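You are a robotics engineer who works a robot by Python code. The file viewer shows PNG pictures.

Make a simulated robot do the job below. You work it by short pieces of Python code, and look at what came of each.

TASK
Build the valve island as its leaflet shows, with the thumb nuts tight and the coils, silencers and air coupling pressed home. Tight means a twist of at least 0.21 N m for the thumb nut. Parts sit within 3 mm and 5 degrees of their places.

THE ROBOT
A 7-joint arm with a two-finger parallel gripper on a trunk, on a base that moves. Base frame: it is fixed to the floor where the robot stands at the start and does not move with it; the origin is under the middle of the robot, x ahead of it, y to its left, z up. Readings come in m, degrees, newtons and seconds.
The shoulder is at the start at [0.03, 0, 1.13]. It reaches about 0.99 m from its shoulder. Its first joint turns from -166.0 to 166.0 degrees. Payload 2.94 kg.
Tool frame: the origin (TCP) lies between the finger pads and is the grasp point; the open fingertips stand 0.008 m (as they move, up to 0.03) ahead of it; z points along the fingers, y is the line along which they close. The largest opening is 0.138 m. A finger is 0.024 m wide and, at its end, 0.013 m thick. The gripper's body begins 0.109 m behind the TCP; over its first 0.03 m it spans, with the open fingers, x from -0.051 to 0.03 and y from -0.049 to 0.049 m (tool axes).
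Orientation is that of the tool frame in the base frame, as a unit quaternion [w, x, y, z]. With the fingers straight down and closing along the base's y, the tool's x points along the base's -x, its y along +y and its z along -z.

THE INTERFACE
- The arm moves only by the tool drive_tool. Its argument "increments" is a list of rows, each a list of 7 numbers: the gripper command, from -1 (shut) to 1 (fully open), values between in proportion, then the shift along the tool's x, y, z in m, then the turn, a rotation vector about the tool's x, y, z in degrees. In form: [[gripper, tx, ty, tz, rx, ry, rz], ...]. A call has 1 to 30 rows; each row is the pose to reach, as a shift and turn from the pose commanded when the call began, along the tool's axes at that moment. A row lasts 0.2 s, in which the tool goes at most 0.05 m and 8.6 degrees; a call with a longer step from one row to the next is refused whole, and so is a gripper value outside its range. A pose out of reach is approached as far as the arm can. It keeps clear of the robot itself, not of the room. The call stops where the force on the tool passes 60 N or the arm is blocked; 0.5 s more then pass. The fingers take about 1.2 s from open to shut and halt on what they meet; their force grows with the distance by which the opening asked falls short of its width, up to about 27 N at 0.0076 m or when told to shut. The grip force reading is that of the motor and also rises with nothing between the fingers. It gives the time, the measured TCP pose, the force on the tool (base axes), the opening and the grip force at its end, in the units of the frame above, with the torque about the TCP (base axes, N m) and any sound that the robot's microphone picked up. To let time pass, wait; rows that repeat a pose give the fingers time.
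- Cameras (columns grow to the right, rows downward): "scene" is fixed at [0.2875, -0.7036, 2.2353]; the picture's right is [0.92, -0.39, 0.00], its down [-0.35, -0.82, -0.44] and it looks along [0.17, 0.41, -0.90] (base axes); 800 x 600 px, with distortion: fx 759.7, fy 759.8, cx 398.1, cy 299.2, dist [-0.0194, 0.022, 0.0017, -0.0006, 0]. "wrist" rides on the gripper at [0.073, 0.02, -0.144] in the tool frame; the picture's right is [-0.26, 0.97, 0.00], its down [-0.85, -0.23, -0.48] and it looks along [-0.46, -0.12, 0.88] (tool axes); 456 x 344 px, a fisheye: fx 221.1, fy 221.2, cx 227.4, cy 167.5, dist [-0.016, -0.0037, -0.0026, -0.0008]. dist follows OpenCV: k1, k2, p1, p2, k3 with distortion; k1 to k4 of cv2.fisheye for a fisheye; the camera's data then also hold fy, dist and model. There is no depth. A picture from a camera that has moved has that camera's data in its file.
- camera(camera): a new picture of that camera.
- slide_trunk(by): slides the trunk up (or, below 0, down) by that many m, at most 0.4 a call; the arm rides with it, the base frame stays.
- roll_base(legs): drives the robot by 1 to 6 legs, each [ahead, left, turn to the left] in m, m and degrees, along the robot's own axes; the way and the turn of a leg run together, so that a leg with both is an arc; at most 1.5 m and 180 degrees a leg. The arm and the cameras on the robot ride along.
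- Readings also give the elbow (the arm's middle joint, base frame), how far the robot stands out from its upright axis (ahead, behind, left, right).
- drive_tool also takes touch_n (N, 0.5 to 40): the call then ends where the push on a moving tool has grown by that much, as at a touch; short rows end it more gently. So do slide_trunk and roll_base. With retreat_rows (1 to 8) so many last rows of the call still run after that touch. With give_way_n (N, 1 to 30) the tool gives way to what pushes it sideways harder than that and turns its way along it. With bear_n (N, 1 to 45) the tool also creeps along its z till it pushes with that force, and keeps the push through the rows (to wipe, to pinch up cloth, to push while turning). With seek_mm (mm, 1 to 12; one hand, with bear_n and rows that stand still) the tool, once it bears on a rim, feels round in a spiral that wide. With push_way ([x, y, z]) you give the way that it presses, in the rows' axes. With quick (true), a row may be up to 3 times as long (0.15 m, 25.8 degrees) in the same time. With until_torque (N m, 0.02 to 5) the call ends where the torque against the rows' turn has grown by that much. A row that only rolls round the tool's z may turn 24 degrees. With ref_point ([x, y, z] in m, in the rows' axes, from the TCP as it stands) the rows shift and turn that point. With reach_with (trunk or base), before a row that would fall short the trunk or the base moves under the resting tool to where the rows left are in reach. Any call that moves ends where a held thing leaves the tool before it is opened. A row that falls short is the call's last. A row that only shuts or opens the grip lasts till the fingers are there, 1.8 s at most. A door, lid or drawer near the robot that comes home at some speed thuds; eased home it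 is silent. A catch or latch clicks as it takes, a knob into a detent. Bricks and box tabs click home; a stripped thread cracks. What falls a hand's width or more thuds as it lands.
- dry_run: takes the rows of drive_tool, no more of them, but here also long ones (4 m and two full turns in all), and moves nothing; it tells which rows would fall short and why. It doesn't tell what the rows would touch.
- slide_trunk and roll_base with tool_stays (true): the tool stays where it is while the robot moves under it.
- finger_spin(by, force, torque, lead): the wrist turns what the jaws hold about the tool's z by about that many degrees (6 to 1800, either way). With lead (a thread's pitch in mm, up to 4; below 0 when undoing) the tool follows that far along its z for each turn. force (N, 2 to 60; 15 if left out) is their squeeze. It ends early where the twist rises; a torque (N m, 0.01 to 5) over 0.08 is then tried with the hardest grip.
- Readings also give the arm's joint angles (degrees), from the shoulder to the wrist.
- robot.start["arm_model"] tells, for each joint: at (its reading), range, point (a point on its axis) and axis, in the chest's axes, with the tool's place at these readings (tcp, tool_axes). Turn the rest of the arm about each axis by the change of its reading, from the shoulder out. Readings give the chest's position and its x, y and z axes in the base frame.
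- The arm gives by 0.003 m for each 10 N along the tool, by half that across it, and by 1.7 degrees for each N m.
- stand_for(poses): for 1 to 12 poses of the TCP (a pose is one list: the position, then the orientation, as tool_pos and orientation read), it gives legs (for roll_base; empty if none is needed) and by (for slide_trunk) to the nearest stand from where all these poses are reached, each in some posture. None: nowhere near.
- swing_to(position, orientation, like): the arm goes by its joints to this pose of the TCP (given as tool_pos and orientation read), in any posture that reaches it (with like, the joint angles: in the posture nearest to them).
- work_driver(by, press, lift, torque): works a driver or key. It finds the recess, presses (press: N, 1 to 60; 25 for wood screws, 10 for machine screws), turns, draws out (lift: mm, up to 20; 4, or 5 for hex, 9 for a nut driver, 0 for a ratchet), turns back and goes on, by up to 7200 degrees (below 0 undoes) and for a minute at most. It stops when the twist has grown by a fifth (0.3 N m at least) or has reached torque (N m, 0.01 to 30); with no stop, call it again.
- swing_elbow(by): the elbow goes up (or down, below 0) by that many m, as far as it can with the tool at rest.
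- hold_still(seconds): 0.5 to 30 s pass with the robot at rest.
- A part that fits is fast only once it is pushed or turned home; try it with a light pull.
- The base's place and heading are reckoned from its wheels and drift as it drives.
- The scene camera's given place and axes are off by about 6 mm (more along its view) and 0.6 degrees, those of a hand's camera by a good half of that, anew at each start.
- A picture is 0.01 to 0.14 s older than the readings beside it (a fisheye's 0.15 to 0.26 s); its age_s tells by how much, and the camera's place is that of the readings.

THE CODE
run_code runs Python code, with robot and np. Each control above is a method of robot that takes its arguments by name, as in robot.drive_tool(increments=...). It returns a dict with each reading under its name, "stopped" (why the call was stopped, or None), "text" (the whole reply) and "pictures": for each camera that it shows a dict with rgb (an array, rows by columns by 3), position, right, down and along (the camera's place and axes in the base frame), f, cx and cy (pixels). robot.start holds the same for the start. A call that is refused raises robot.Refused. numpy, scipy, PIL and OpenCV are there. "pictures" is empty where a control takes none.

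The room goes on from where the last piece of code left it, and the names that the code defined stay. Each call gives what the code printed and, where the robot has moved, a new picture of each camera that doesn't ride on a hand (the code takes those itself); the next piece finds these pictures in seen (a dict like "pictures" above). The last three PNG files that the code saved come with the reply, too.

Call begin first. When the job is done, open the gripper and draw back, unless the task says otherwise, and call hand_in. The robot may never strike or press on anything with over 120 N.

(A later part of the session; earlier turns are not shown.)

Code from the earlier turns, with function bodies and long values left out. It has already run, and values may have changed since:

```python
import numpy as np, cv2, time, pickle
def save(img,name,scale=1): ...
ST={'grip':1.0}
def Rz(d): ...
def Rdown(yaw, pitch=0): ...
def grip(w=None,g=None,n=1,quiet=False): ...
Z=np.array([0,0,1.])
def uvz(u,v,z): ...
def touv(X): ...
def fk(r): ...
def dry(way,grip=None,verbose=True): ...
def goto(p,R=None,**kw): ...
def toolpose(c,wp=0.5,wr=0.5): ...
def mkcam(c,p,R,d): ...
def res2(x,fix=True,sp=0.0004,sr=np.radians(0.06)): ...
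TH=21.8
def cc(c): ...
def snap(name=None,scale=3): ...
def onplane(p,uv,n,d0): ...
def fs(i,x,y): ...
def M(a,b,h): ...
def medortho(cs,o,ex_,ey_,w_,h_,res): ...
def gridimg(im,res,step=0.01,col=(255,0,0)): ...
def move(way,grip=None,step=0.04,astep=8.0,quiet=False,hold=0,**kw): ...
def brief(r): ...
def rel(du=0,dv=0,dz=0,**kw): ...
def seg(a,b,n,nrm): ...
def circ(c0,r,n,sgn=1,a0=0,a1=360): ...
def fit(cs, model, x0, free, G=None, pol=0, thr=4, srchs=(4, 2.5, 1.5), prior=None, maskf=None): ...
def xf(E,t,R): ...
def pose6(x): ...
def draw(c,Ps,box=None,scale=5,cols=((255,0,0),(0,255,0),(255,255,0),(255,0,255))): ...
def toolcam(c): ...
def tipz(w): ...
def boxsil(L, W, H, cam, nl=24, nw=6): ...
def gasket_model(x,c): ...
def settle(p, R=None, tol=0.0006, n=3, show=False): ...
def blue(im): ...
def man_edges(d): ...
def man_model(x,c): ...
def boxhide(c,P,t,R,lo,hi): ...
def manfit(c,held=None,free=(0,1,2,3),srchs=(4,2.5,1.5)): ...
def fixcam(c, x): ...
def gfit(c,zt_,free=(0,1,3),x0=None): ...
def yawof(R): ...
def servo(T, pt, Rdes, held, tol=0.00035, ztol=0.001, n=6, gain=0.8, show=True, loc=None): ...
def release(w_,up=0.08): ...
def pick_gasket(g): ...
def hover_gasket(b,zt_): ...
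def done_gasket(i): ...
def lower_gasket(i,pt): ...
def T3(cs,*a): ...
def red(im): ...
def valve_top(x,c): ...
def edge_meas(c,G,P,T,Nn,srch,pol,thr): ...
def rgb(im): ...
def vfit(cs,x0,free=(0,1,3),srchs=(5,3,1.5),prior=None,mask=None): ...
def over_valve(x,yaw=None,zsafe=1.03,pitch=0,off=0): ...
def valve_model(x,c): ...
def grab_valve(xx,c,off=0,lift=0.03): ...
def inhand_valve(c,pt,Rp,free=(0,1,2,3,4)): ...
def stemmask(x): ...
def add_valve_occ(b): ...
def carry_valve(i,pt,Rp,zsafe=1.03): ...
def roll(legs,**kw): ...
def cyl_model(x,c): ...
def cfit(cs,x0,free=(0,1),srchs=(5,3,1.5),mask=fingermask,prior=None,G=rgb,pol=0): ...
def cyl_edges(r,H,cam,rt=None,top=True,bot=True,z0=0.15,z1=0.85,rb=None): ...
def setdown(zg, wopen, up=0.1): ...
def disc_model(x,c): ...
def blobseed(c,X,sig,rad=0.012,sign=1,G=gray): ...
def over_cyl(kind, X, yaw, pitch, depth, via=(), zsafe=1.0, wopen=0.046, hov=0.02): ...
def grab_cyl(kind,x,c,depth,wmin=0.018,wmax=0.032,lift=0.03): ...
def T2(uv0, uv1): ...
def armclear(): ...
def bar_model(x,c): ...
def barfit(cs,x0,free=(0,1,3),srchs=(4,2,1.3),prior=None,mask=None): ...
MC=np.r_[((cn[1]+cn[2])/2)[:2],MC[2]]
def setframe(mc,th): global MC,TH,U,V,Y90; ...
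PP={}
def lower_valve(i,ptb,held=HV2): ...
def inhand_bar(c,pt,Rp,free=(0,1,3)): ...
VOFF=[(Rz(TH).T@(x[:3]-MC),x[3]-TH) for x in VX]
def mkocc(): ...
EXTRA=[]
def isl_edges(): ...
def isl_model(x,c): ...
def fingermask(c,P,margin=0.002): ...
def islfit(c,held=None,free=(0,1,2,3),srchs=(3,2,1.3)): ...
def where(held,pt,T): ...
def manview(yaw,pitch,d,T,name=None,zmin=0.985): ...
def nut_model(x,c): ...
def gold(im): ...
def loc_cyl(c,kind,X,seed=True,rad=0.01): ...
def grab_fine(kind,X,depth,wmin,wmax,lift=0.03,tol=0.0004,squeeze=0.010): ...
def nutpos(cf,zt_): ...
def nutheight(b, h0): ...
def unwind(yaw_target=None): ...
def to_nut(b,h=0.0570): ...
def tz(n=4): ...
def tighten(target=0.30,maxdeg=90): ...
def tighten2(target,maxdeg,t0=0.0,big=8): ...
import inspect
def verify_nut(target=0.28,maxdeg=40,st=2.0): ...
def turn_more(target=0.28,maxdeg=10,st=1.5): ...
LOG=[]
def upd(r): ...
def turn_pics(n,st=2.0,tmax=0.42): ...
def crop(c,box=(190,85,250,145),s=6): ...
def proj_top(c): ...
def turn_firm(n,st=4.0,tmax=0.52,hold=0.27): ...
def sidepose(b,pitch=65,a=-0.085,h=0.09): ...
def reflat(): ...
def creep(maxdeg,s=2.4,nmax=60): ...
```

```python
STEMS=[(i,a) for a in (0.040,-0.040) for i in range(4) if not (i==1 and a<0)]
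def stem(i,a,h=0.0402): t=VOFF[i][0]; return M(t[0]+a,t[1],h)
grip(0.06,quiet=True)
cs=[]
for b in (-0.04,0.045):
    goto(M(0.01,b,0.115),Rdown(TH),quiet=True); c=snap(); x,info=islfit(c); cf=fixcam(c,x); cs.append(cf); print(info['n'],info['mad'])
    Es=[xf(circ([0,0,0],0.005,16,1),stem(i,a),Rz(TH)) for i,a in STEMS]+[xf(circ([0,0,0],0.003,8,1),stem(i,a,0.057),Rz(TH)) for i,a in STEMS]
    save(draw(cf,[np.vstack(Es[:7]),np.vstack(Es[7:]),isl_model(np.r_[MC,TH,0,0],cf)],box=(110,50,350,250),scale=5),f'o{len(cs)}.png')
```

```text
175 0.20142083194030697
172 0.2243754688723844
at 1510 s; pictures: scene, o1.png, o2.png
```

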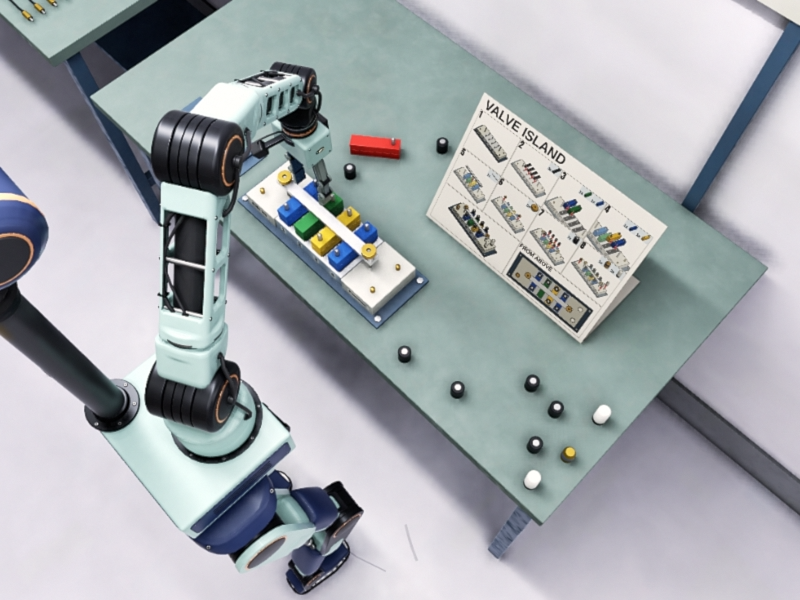

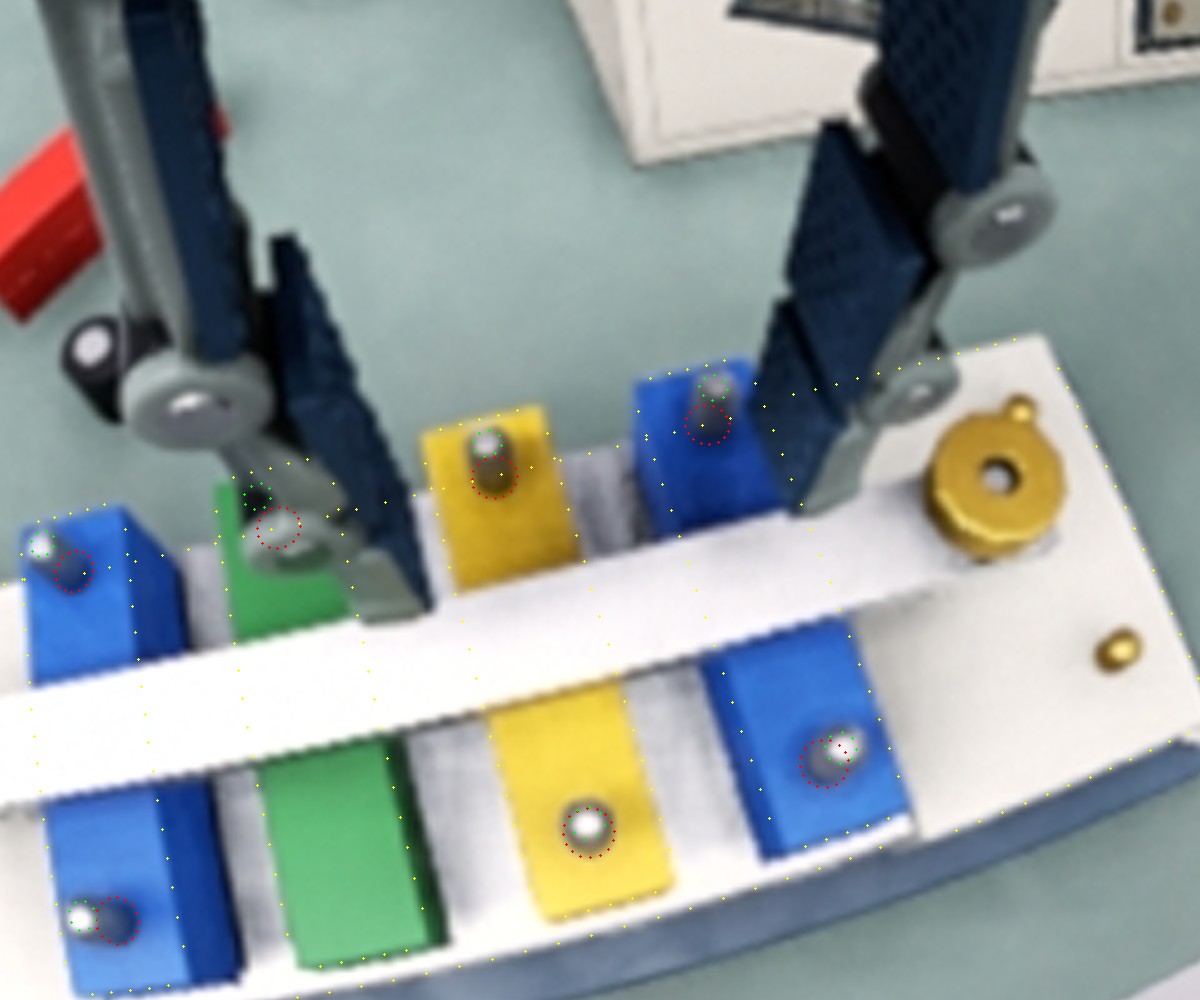

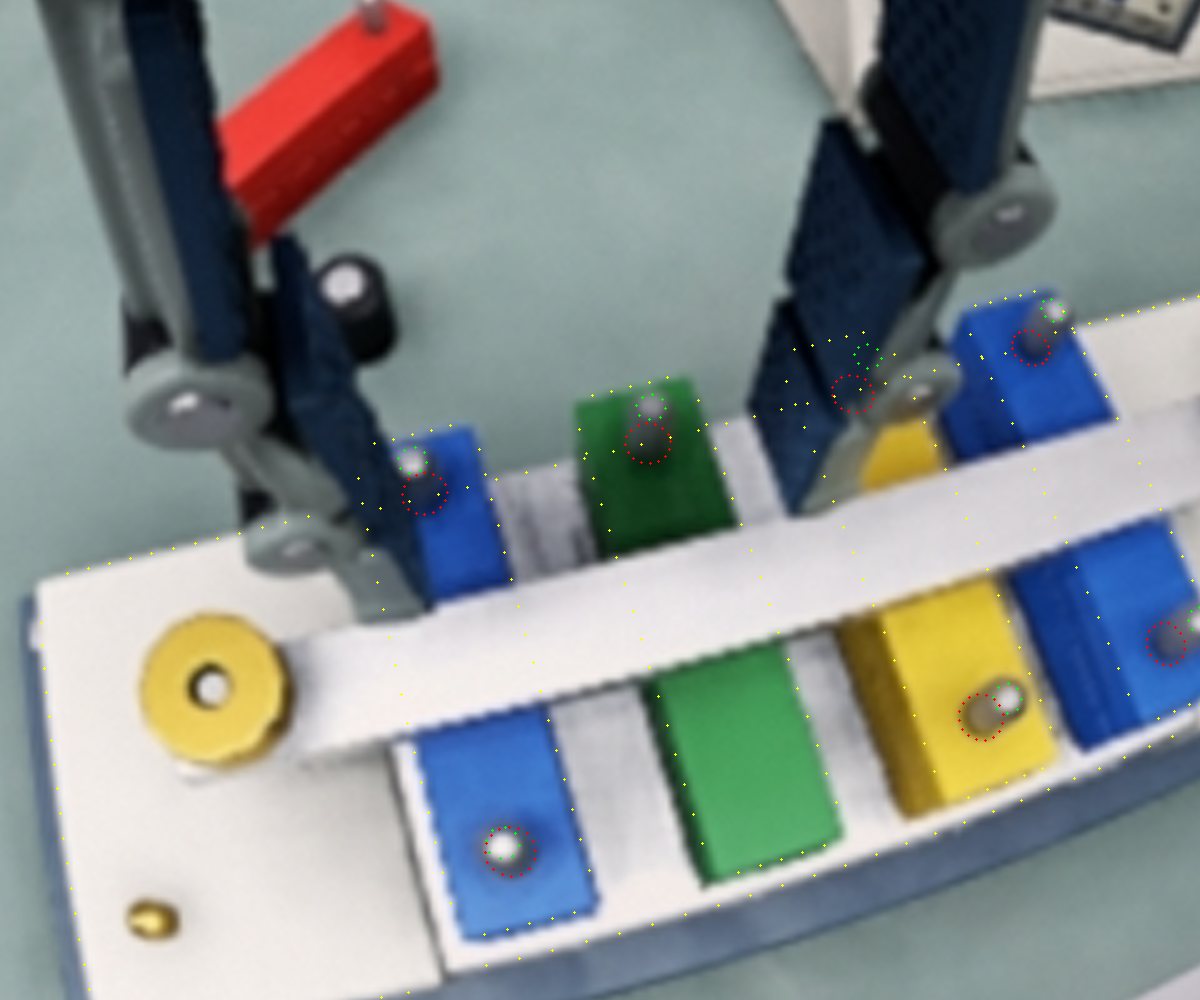

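```python
X=PP['A'].copy(); X[2]=0.8826
x,c=over_cyl('coil',X,TH,0,0.020,zsafe=1.02,wopen=0.044,hov=0.025)
```

```text
coil [0.58   0.0075 0.8826] [0.0062] in tool [-2.2697  3.841  55.5487] 20 20 0.1
at 1514 s; pictures: scene, o0.png
```

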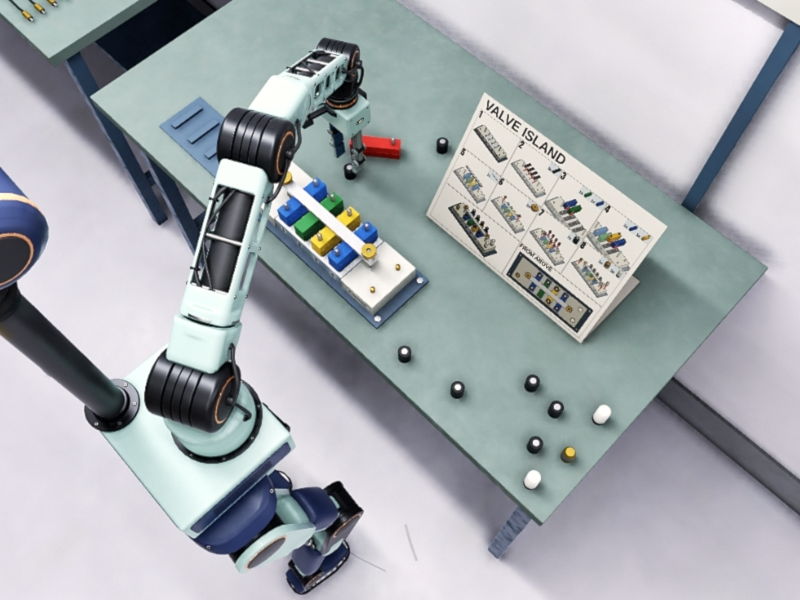

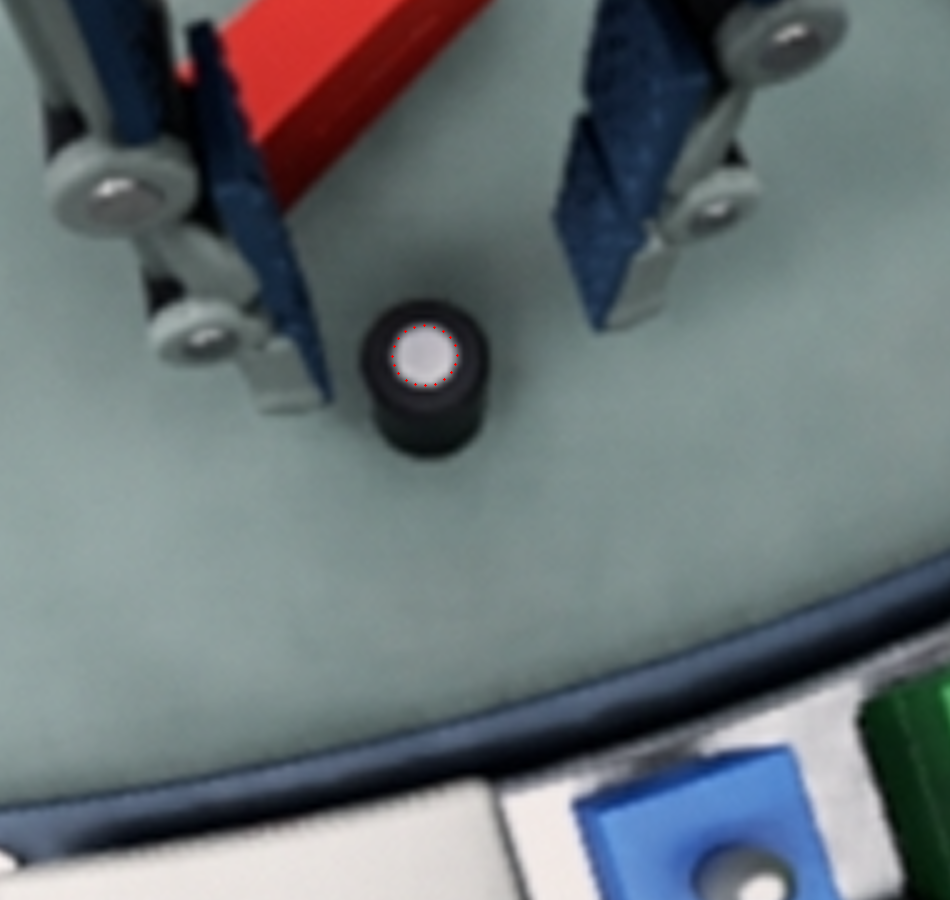

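```python
pt,c0=grab_fine('coil',x[:3],0.018,0.022,0.029)
HC=([-0.016,-0.016,0.005],[0.016,0.016,0.047])
def carry_to(T,pt,L,held,hclear=0.10,hov=0.006,tol=0.0004):
    # T: tip of the stem/nipple; pt: part's top in the tool; L: part's length
    pb=pt+[0,0,L]; R=Rdown(TH); z=MC[2]+hclear+pb[2]
    tp=T-R@pb
    way=[(np.r_[ST['cp'][:2],z],None),(np.r_[tp[:2],z],R),(tp+Z*0.025,R)]
    assert dry(way,verbose=False) or dry(way)
    move(way,quiet=True,step=0.03); assert not ST['bad']
    servo(T+Z*(hov+0.006),pb,R,held,tol=0.001,ztol=0.002,loc=islfit,n=2,show=False)
    cf=servo(T+Z*hov,pb,R,held,tol=tol,ztol=0.0015,loc=islfit,n=6)
    return pb,cf
pb,cf=carry_to(stem(0,0.04,0.0572),pt,0.032,HC,hov=0.004)
save(draw(cf,[xf(circ([0,0,0],0.005,16,1),stem(0,0.04),Rz(TH)),xf(circ([0,0,0],0.013,24,1),cf['P']+cf['Rt']@pb,Rz(TH))],box=(150,50,310,210),scale=6),'o0.png')
```

```text
q [-0.85  0.33 -0.06]
  q [-0.32 -0.52  0.4 ]
t=1519.4 uvz=[0.5788 0.008  0.8951] F=[-1.  -0.   0.5] T=[-0.   -0.01  0.  ] w=0.0261 gf=27.5 | mean force: [-0.09, -0.12, 0.42] 
top in tool [-0.34  0.12 12.5 ] 20 0.11
lifted [-0.34  0.12 12.5 ]
 e [ -0.05   1.43 -10.11] rot [ 0.02 -0.01 -0.16] fit [ 0.2  0.2 -0.5] 170 0.18
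 e [-0.16 -0.66 -2.26] rot [ 0.02 -0.1  -0.14] fit [-0.3 -0.7  0.5] 166 0.19
 e [-0.84  0.2  -1.22] rot [-0.01 -0.03 -0.14] fit [1.  0.1 0.2] 174 0.18
 e [-0.06 -0.55 -0.06] rot [-0.03 -0.05 -0.14] fit [1.2 0.3 0.9] 170 0.2
 e [ 0.5   0.16 -0.85] rot [-0.01 -0.06 -0.15] fit [ 0.5 -0.2 -0.1] 169 0.19
 e [0.6  0.17 0.34] rot [ 0.02 -0.02 -0.14] fit [0.2 0.1 0.7] 166 0.21
at 1531 s; pictures: scene, o1.png, o0.png
```

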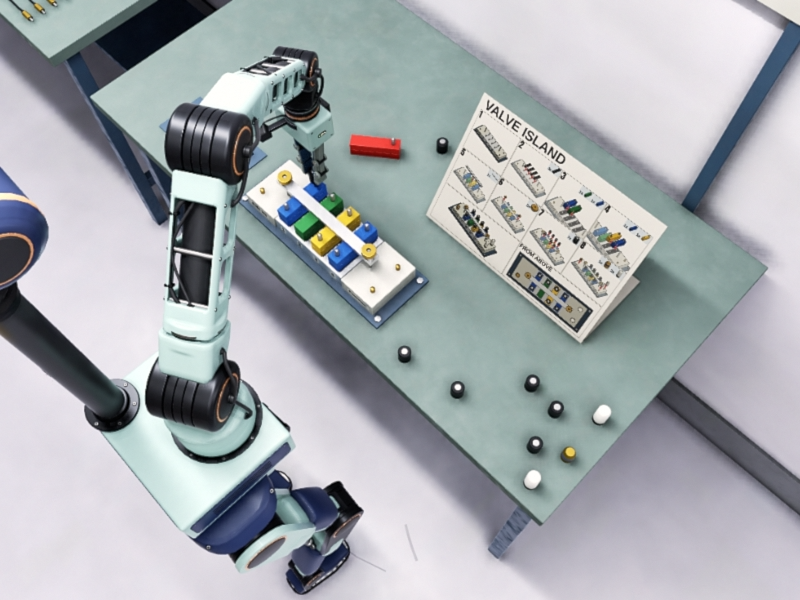

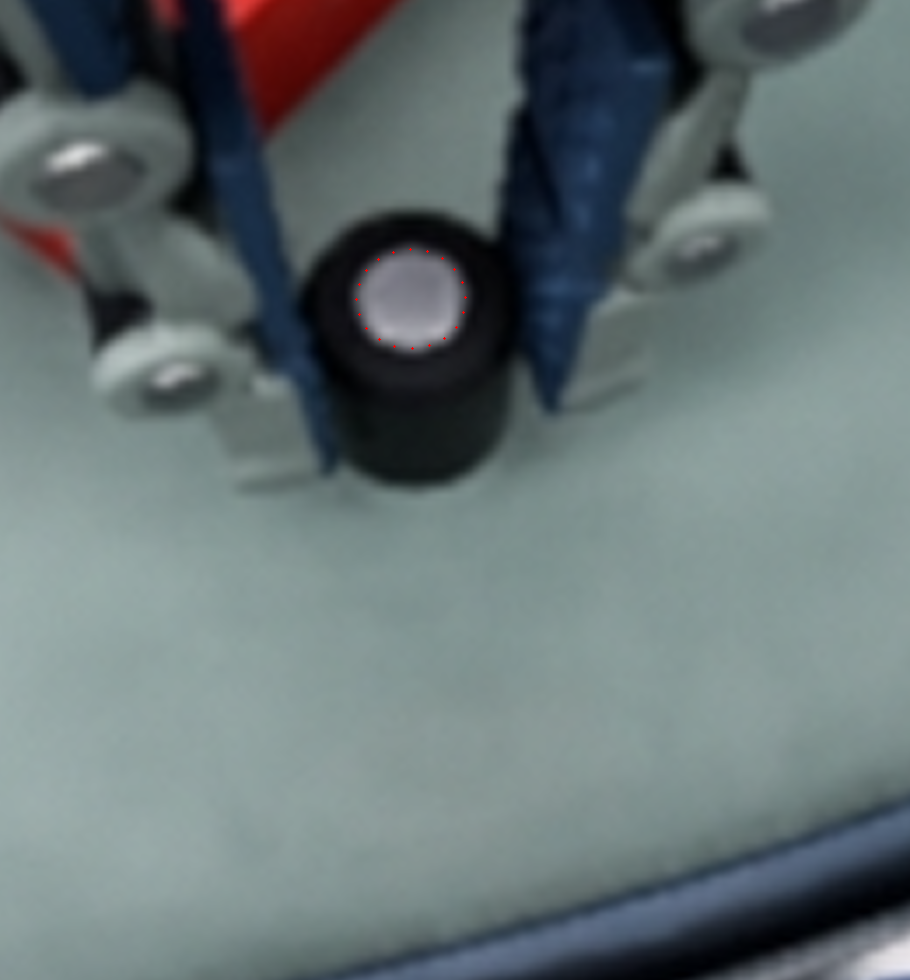

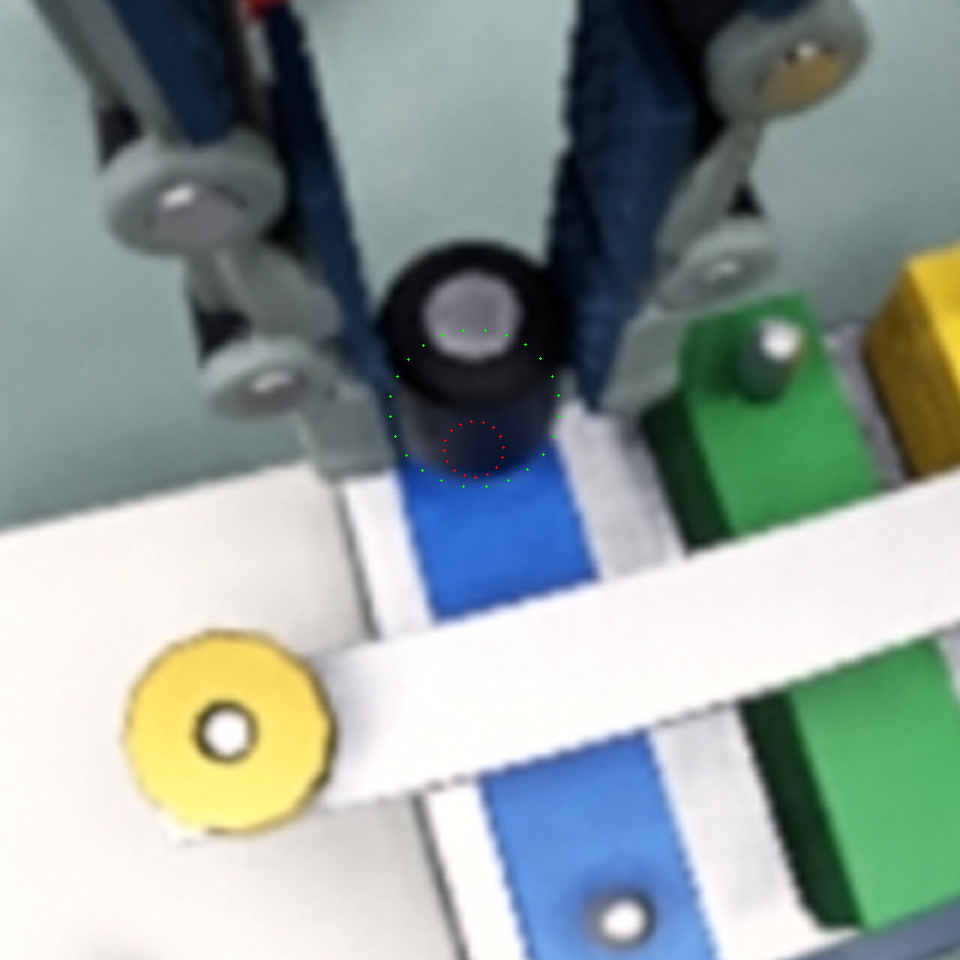

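```python
T0=stem(0,0.04)
r=rel(dz=-0.008,step=0.001,touch_n=5)
cf,d=where(HC,pb,T0)
if not ST['bad']:
    r=rel(dz=-0.015,step=0.001,touch_n=6)
    cf,d=where(HC,pb,T0)
save(draw(cf,[xf(circ([0,0,0],0.013,24,1),cf['P']+cf['Rt']@pb,Rz(TH))],box=(150,50,310,210),scale=6),'o0.png')
```

```text
t=1533.6 uvz=[ 0.4764 -0.0069  0.9921] F=[-2.2  1.2  1.1] T=[0.06 0.11 0.01] w=0.0261 gf=27.0 |  
 part-target mm [-1.42  0.43 12.34] yaw 0.18 F [-2.4  1.3  0.6] T [ 0.06  0.12 -0.02] 161
  SOUND 1537.7 heard: snap
t=1537.7 uvz=[ 0.4757 -0.0066  0.9795] F=[-2.5  0.7 -0.3] T=[0.08 0.04 0.06] w=0.0261 gf=26.9 | heard: snap ; stopped in row 15: TOUCH 
 part-target mm [-1.61  0.27  0.2 ] yaw 0.27 F [-2.7  1.8 -0.2] T [ 0.06 -0.03  0.03] 154
at 1538 s; pictures: scene, o0.png
```

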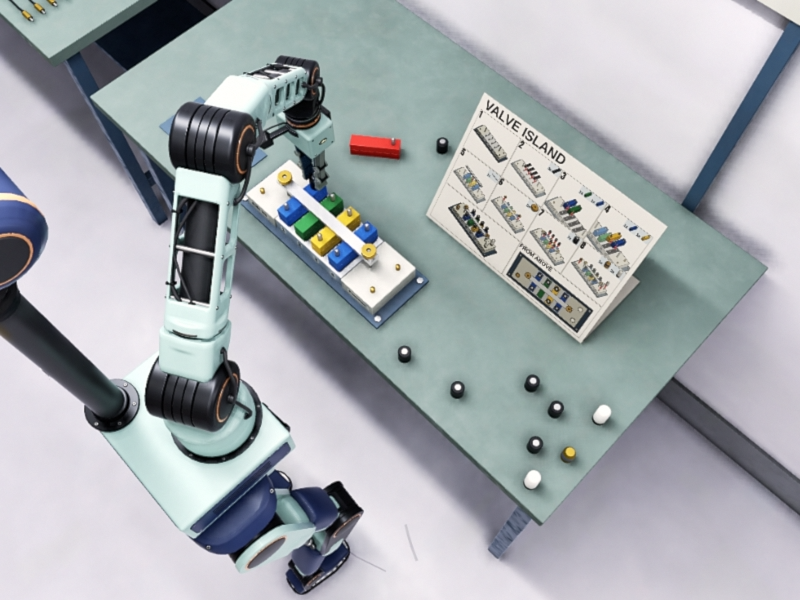

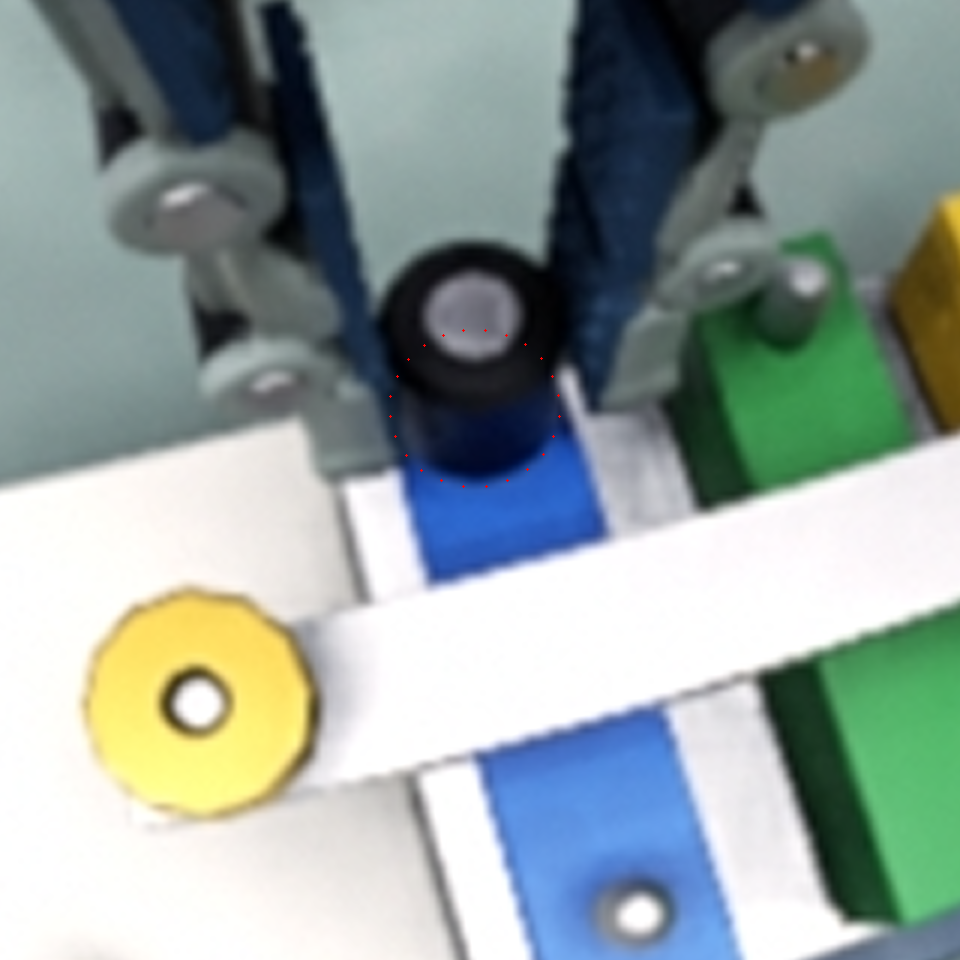

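```python
def fz():
    r=upd(robot.hold_still(seconds=0.5)); return touv(np.array(r['mean force'])).round(1)
def try_fast(T0,pb,held,push=12,pull=4):
    rel(dz=-0.007,step=0.0007,touch_n=push,quiet=True); print(' push',fz(),'stop' if ST['bad'] else 'no stop'); cf,d1=where(held,pb,T0)
    for k in range(12):
        f=fz()
        if f[2]<-pull: break
        rel(dz=max(0.0005,min(0.003,(f[2]+pull)*0.00025)),step=0.001,quiet=True)
    print(' pull',f,k); cf,d2=where(held,pb,T0)
    rel(dz=-0.001,quiet=True)
    return f[2]<-pull
ok=try_fast(T0,pb,HC); print(ok)
release(0.036,0.05)
c=snap(); x,info=islfit(c); cf=fixcam(c,x); xx,info,E=loc_cyl(cf,'coil',T0+Z*0.032,seed=False); print((touv(xx[:3]-T0)*1000).round(2))
save(draw(cf,[E],box=(150,50,310,210),scale=6),'o0.png')
```

```text
t=1540.9 uvz=[ 0.4756 -0.0066  0.9794] F=[-3.3  0.6  3. ] T=[0.04 0.08 0.04] w=0.0256 gf=26.5 | stopped in row 11: TOUCH 
 push [-2.8  0.8  2.7] stop
 part-target mm [-1.71  0.27  0.25] yaw 0.22 F [-2.1  1.7  2.6] T [0.06 0.12 0.  ] 153
 pull [-3.   3.2 -5.3] 4
 part-target mm [-1.69  0.11  0.43] yaw 0.24 F [-2.3  3.  -5.8] T [ 0.09  0.01 -0.02] 154
True
[-1.13 -0.09 32.  ]
at 1551 s; pictures: scene, o0.png
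```

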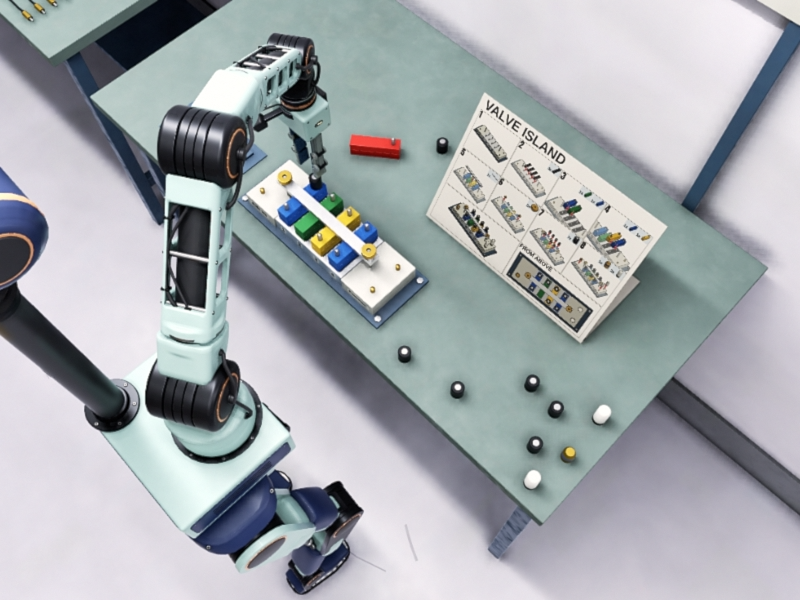

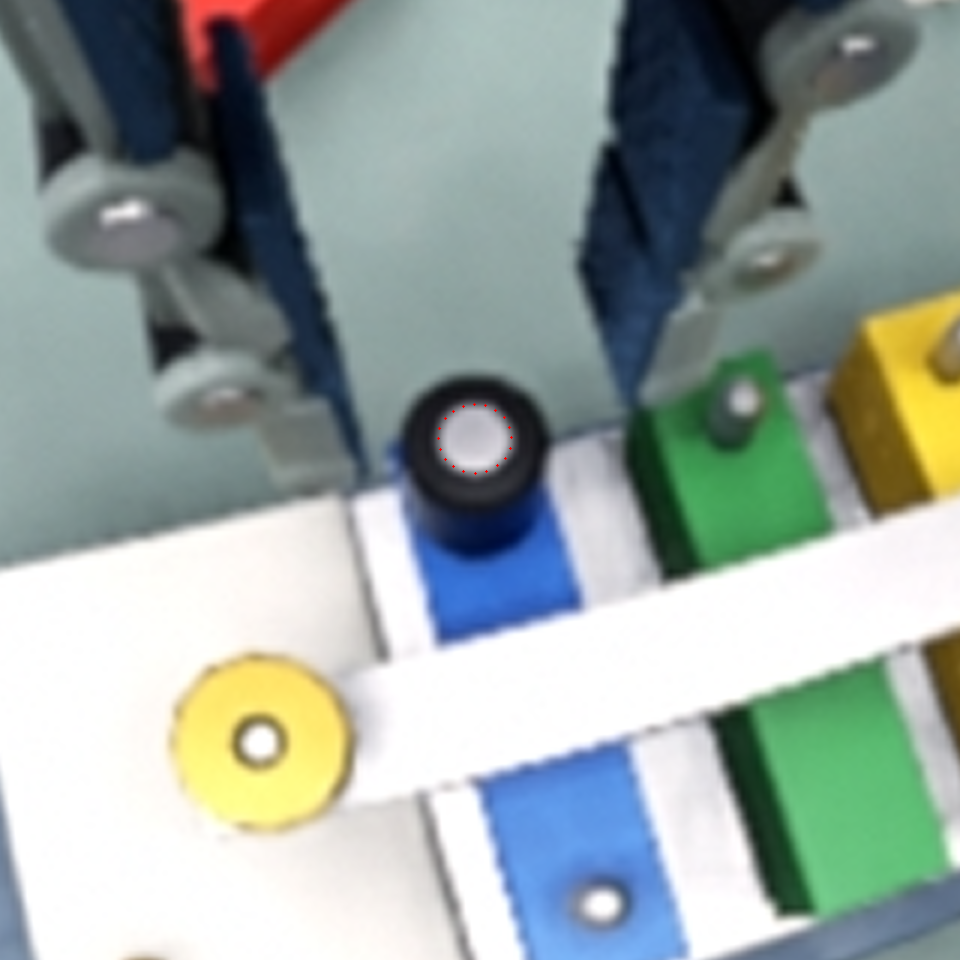

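```python
def addocc(T,r=0.015,H=0.034):
    d=touv(T-MC); EXTRA.append(([d[0]-r,d[1]-r,d[2]+0.001],[d[0]+r,d[1]+r,d[2]+H]))
addocc(T0)
X=PP['B'].copy(); X[2]=0.8826
for pitch in (10,14,18,22,26):
    R=Rdown(TH,pitch); G=X-Z*0.018; p=G-R[:,2]*0.030
    print(pitch,dry([(np.r_[ST['cp'][:2],1.04],None),(p-R[:,2]*0.13,R),(p+uvz(0.006,0,0),R)],verbose=False))
```

```text
10 False
14 True
18 True
22 True
26 True
at 1551 s; pictures: scene
```

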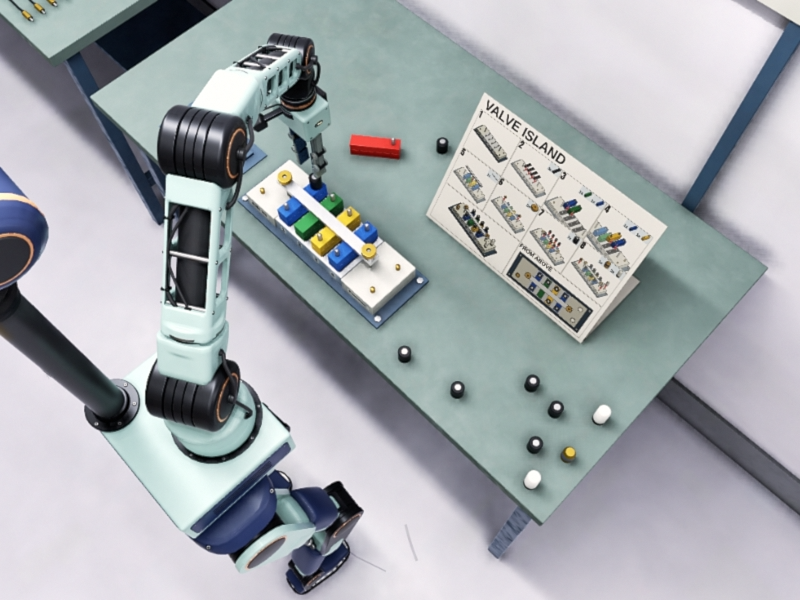

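```python
x,c=over_cyl('coil',X,TH,20,0.018,zsafe=1.04,wopen=0.044,hov=0.028)
print(touv(np.array(ST['r']['elbow'])))
```

```text
coil [ 0.7697 -0.0879  0.8826] [0.0061] in tool [-11.405    2.2368  63.2963] 20 20 0.07
[ 0.3309 -0.1812  1.3283]
at 1554 s; pictures: scene, o0.png
```

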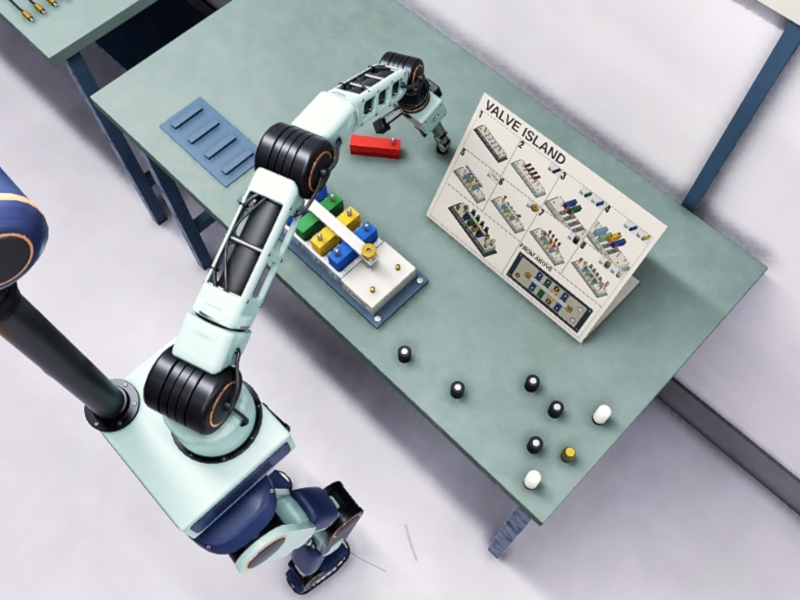

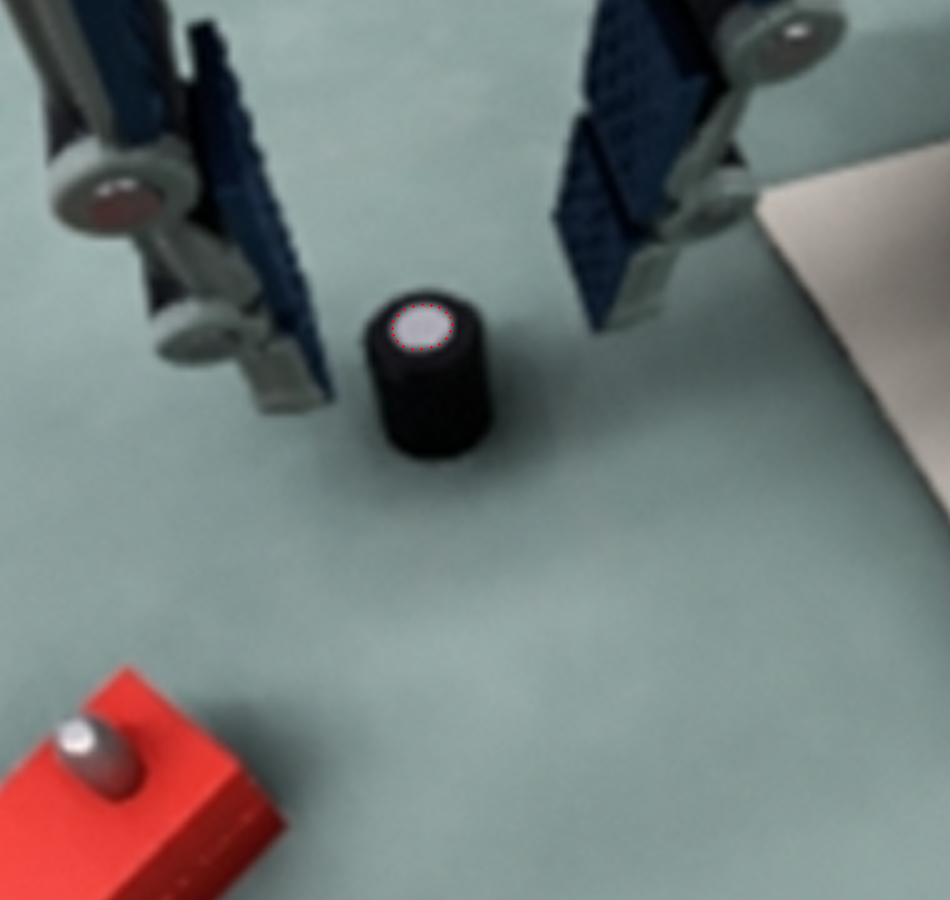

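```python
pt,c0=grab_fine('coil',x[:3],0.018,0.022,0.029,tol=0.0008)
zg=c0['cp'][2] if 'cp' in c0 else None
print(zg,c0['tp'],c0['P'])
R=ST['cR'].copy()
S=uvz(0.575,-0.075,0.8826); tp=S-R@pt
way=[(ST['cp']+uvz(-0.02,0,0.045),R),(np.r_[tp[:2],ST['cp'][2]+0.045],R)]
assert dry(way); move(way,step=0.025)
print(touv(tp))
```

```text
q [-1.4   0.77 -0.8 ]
  q [ 0.04  0.63 -0.14]
t=1560.1 uvz=[ 0.76   -0.0894  0.8925] F=[-0.7  0.6  0. ] T=[-0.01 -0.01  0.  ] w=0.0256 gf=27.0 | mean force: [0.08, 0.08, 0.02] 
top in tool [-6.06  0.06 13.04] 20 0.1
lifted [-6.06  0.06 13.04]
0.8932892706626281 [0.734  0.2165 0.8925] [0.7333 0.2161 0.8928]
every row is in reach
t=1565.2 uvz=[ 0.5634 -0.0756  0.9662] F=[-0.5 -0.6  0.3] T=[-0.02  0.01  0.  ] w=0.0256 gf=27.2 |  
[ 0.5648 -0.0751  0.8928]
at 1565 s; pictures: scene, o1.png
```

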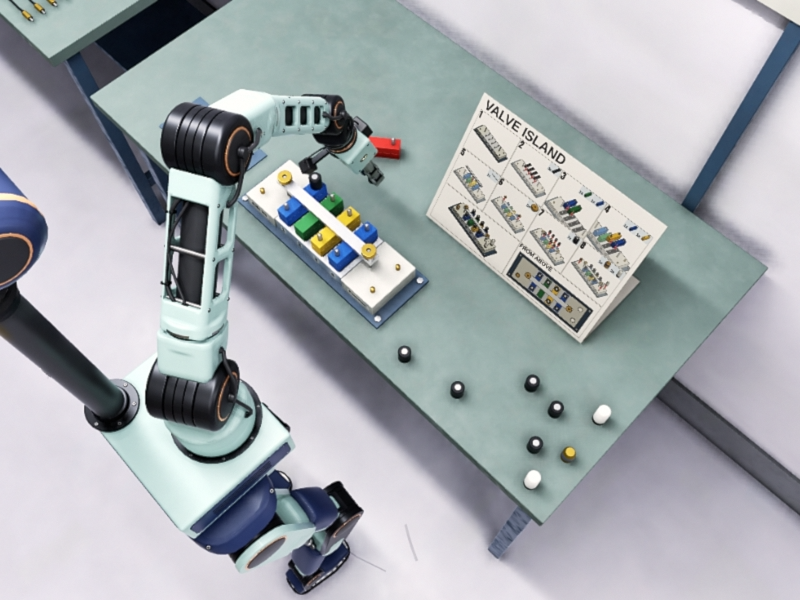

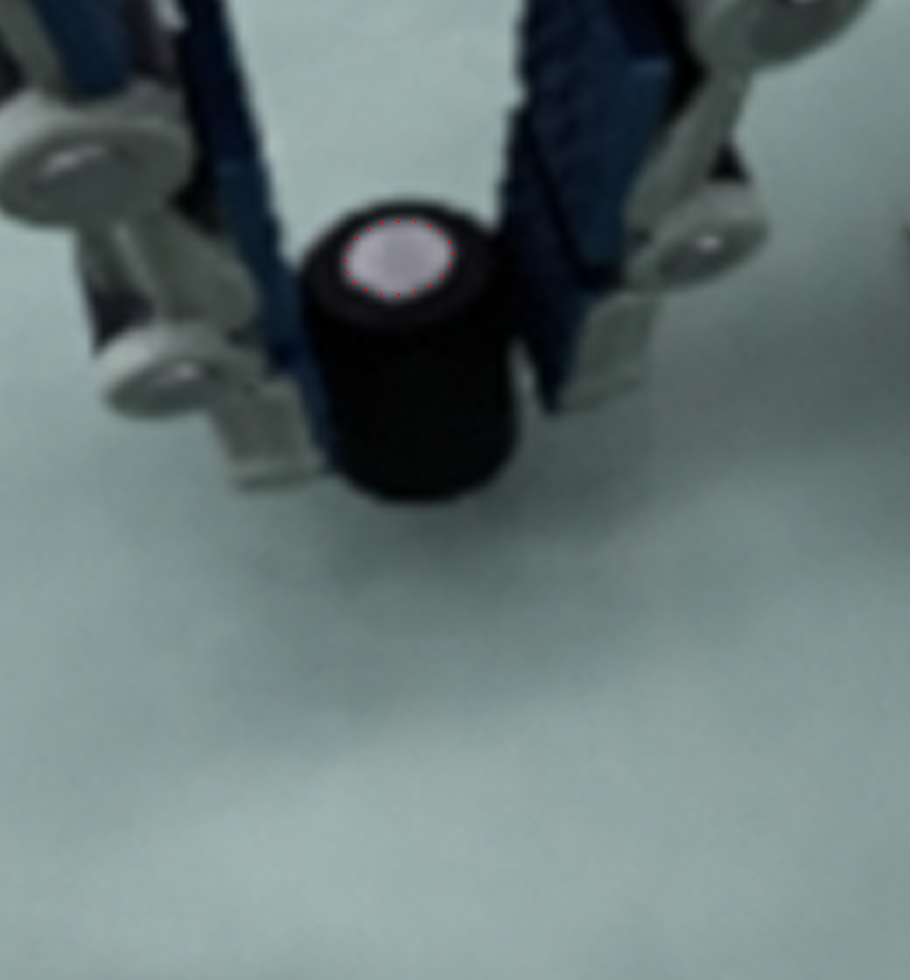

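```python
rel(du=0.02,dv=-0.025,quiet=True,step=0.015)
setdown(0.8925,0.044,up=0.06)
X=uvz(0.595,-0.10,0.8826)
x,c=over_cyl('coil',X,TH,0,0.018,zsafe=0.97,wopen=0.044,hov=0.028)
pt,c0=grab_fine('coil',x[:3],0.018,0.022,0.029)
BIAS=uvz(-0.0008,0,0)
T0=stem(1,0.04)+BIAS
pb,cf=carry_to(T0+Z*0.017,pt,0.032,HC,hov=0.004)
save(draw(cf,[xf(circ([0,0,0],0.013,24,1),cf['P']+cf['Rt']@pb,Rz(TH))],box=(150,50,310,210),scale=6),'o0.png')
```

```text
t=1572.8 uvz=[ 0.5842 -0.102   0.8928] F=[-0.4 -0.6  0.9] T=[ 0.01 -0.   -0.02] w=0.0256 gf=26.5 | stopped in row 15: TOUCH 
dz at touch 0.300000000000078
coil [ 0.5962 -0.1021  0.8826] [0.0061] in tool [-1.3514  0.028  58.4768] 20 20 0.05
  q [-1.2   0.43  0.62]
  q [-1.38  0.35 -0.06]
  q [ 0.23  0.48 -0.18]
t=1584.8 uvz=[ 0.5946 -0.102   0.895 ] F=[-0.  -0.5 -0.2] T=[-0.02 -0.04  0.02] w=0.0257 gf=26.4 | mean force: [-0.07, 0.14, 0.08] 
top in tool [ 0.26 -0.01 12.23] 20 0.1
lifted [ 0.26 -0.02 12.23]
 e [ 0.18  1.42 -8.88] rot [0.1  0.12 0.13] fit [ 0.2 -0.2  0.7] 168 0.2
 e [ 1.44  0.07 -1.35] rot [-0.02 -0.09 -0.21] fit [0.3 0.4 0.8] 164 0.22
 e [-0.37  0.42 -0.93] rot [ 0.01 -0.07 -0.17] fit [ 0.2 -0.2  1.2] 168 0.2
 e [-0.25  0.38  0.13] rot [-0.   -0.04 -0.2 ] fit [0.5 0.5 1. ] 171 0.21
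 e [-0.37  0.37 -0.8 ] rot [-0.05 -0.13  0.3 ] fit [0.9 0.4 0.4] 171 0.19
 e [-0.4   0.33 -0.53] rot [-0.   -0.16 -0.21] fit [0.2 0.1 0.5] 170 0.21
at 1597 s; pictures: scene, o1.png, o0.png
```

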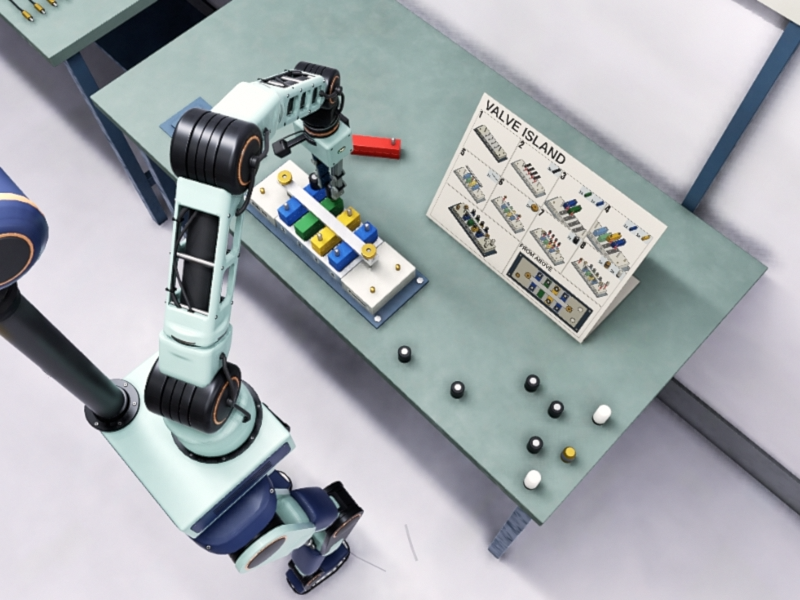

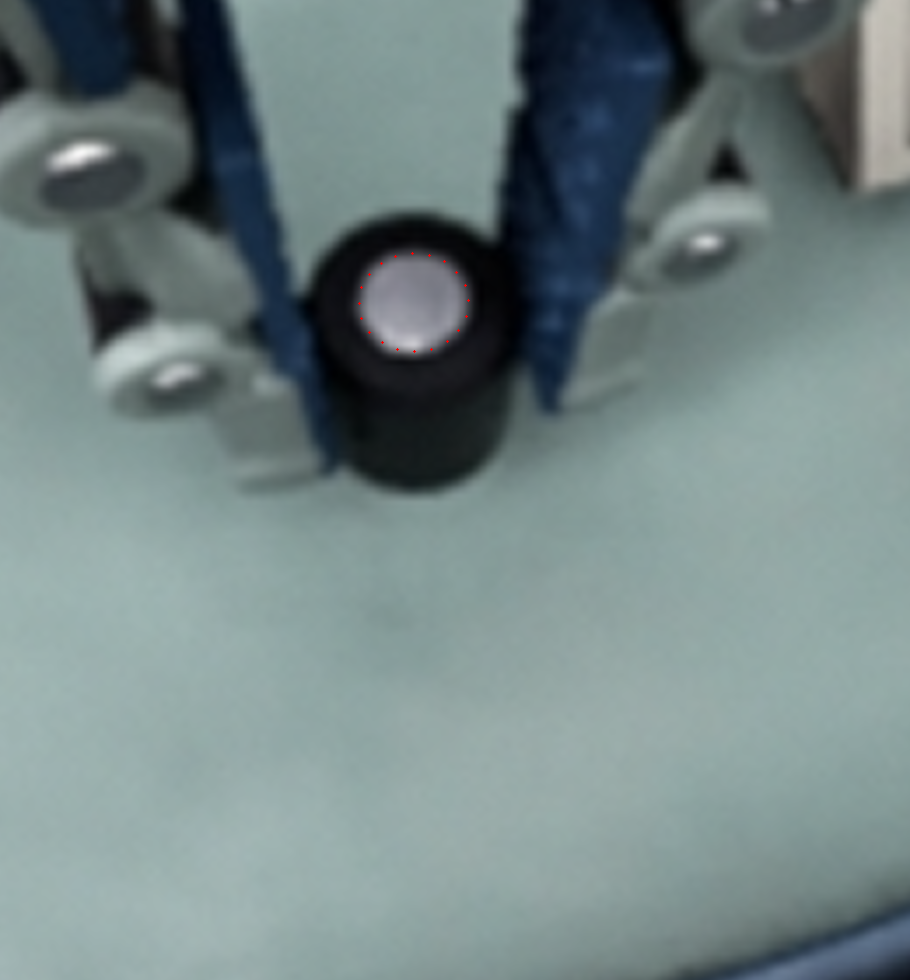

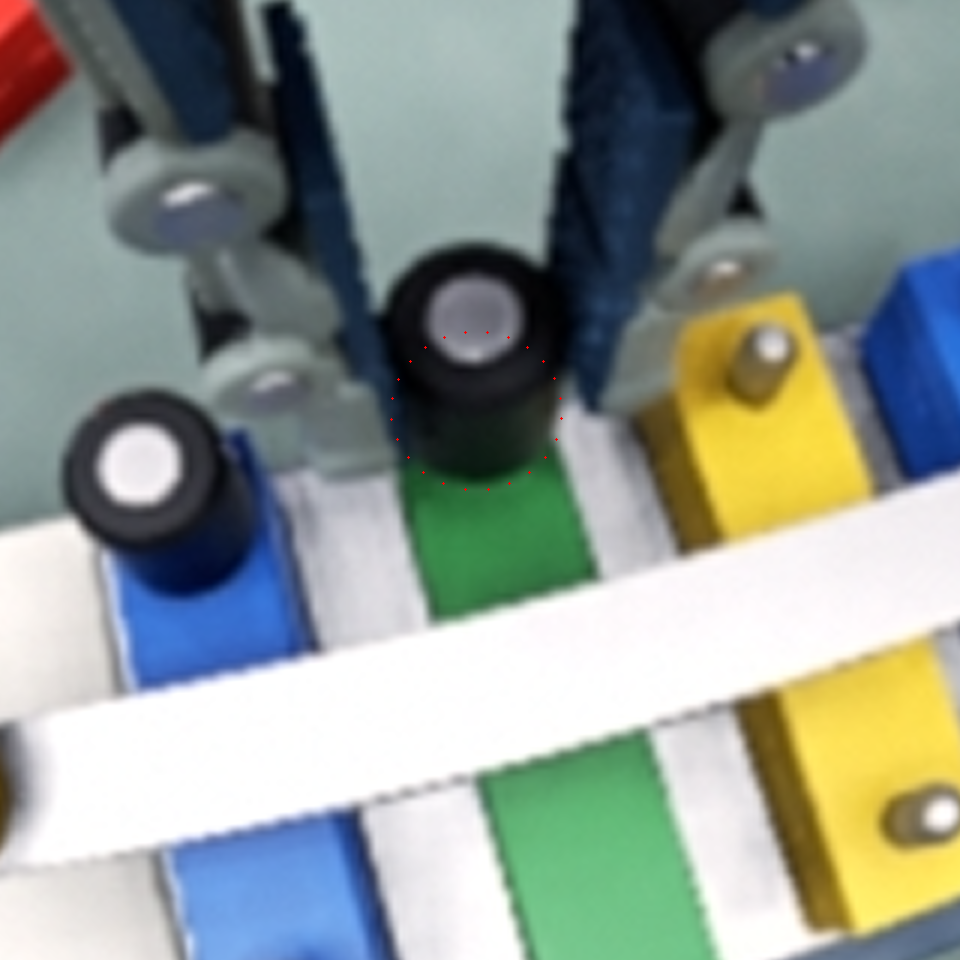

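```python
def snapped(n0): return any('snap' in l or 'click' in l for t,l in LOG[n0:])
def press_on(T0,pb,held,Lstem=0.017,hov=0.004,f2=8):
    n0=len(LOG)
    rel(dz=-(hov+0.004),step=0.001,touch_n=5,quiet=True); b=ST['bad']
    cf,d=where(held,pb,T0)
    if b: print('touched early'); return False
    rel(dz=-(d[2]/1000+0.004),step=0.001,touch_n=f2,quiet=True)
    cf,d=where(held,pb,T0)
    save(draw(cf,[],box=(150,50,310,210),scale=6),'o0.png')
    return snapped(n0) and abs(d[2])<1.5
def finish_coil(T0,pb):
    ok=try_fast(T0,pb,HC); assert ok
    release(0.034,0.05)
    c=snap(); x,info=islfit(c); cf=fixcam(c,x); xx,info,E=loc_cyl(cf,'coil',T0+Z*0.032,seed=False); print('coil at',(touv(xx[:3]-MC)*1000).round(2))
    save(draw(cf,[E],box=(130,50,330,220),scale=5),'o0.png'); addocc(T0)
ok=press_on(T0,pb,HC); print(ok)
if ok: finish_coil(T0,pb)
```

```text
part-target mm [-0.35 -0.38 12.87] yaw 0.21 F [-1.7  1.6  0.1] T [0.08 0.08 0.  ] 164
  SOUND 1604.2 heard: snap
t=1604.2 uvz=[ 0.476  -0.0583  0.9791] F=[ 0.  -0.2 -0.3] T=[-0.05 -0.01  0.07] w=0.0257 gf=26.9 | heard: snap ; stopped in row 17: TOUCH 
 part-target mm [-0.73 -0.11  0.31] yaw 0.23 F [-0.  -0.2  0.6] T [-0.04 -0.02 -0.01] 155
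True
t=1607.2 uvz=[ 0.476  -0.0582  0.9791] F=[-2.5 -1.2  0.5] T=[-0.01  0.01  0.02] w=0.0257 gf=26.3 | stopped in row 10: TOUCH 
 push [-2.2 -1.4 -0.2] stop
 part-target mm [-0.63 -0.19  0.01] yaw 0.23 F [-2.1 -1.5 -0.5] T [-0.02  0.03  0.04] 153
 pull [-1.   0.3 -4.9] 4
 part-target mm [-0.63 -0.22  0.14] yaw 0.23 F [-1.5 -0.  -5.2] T [-0.02  0.05  0.02] 152
coil at [39.5  24.68 72.2 ]
at 1616 s; pictures: scene, o0.png
```

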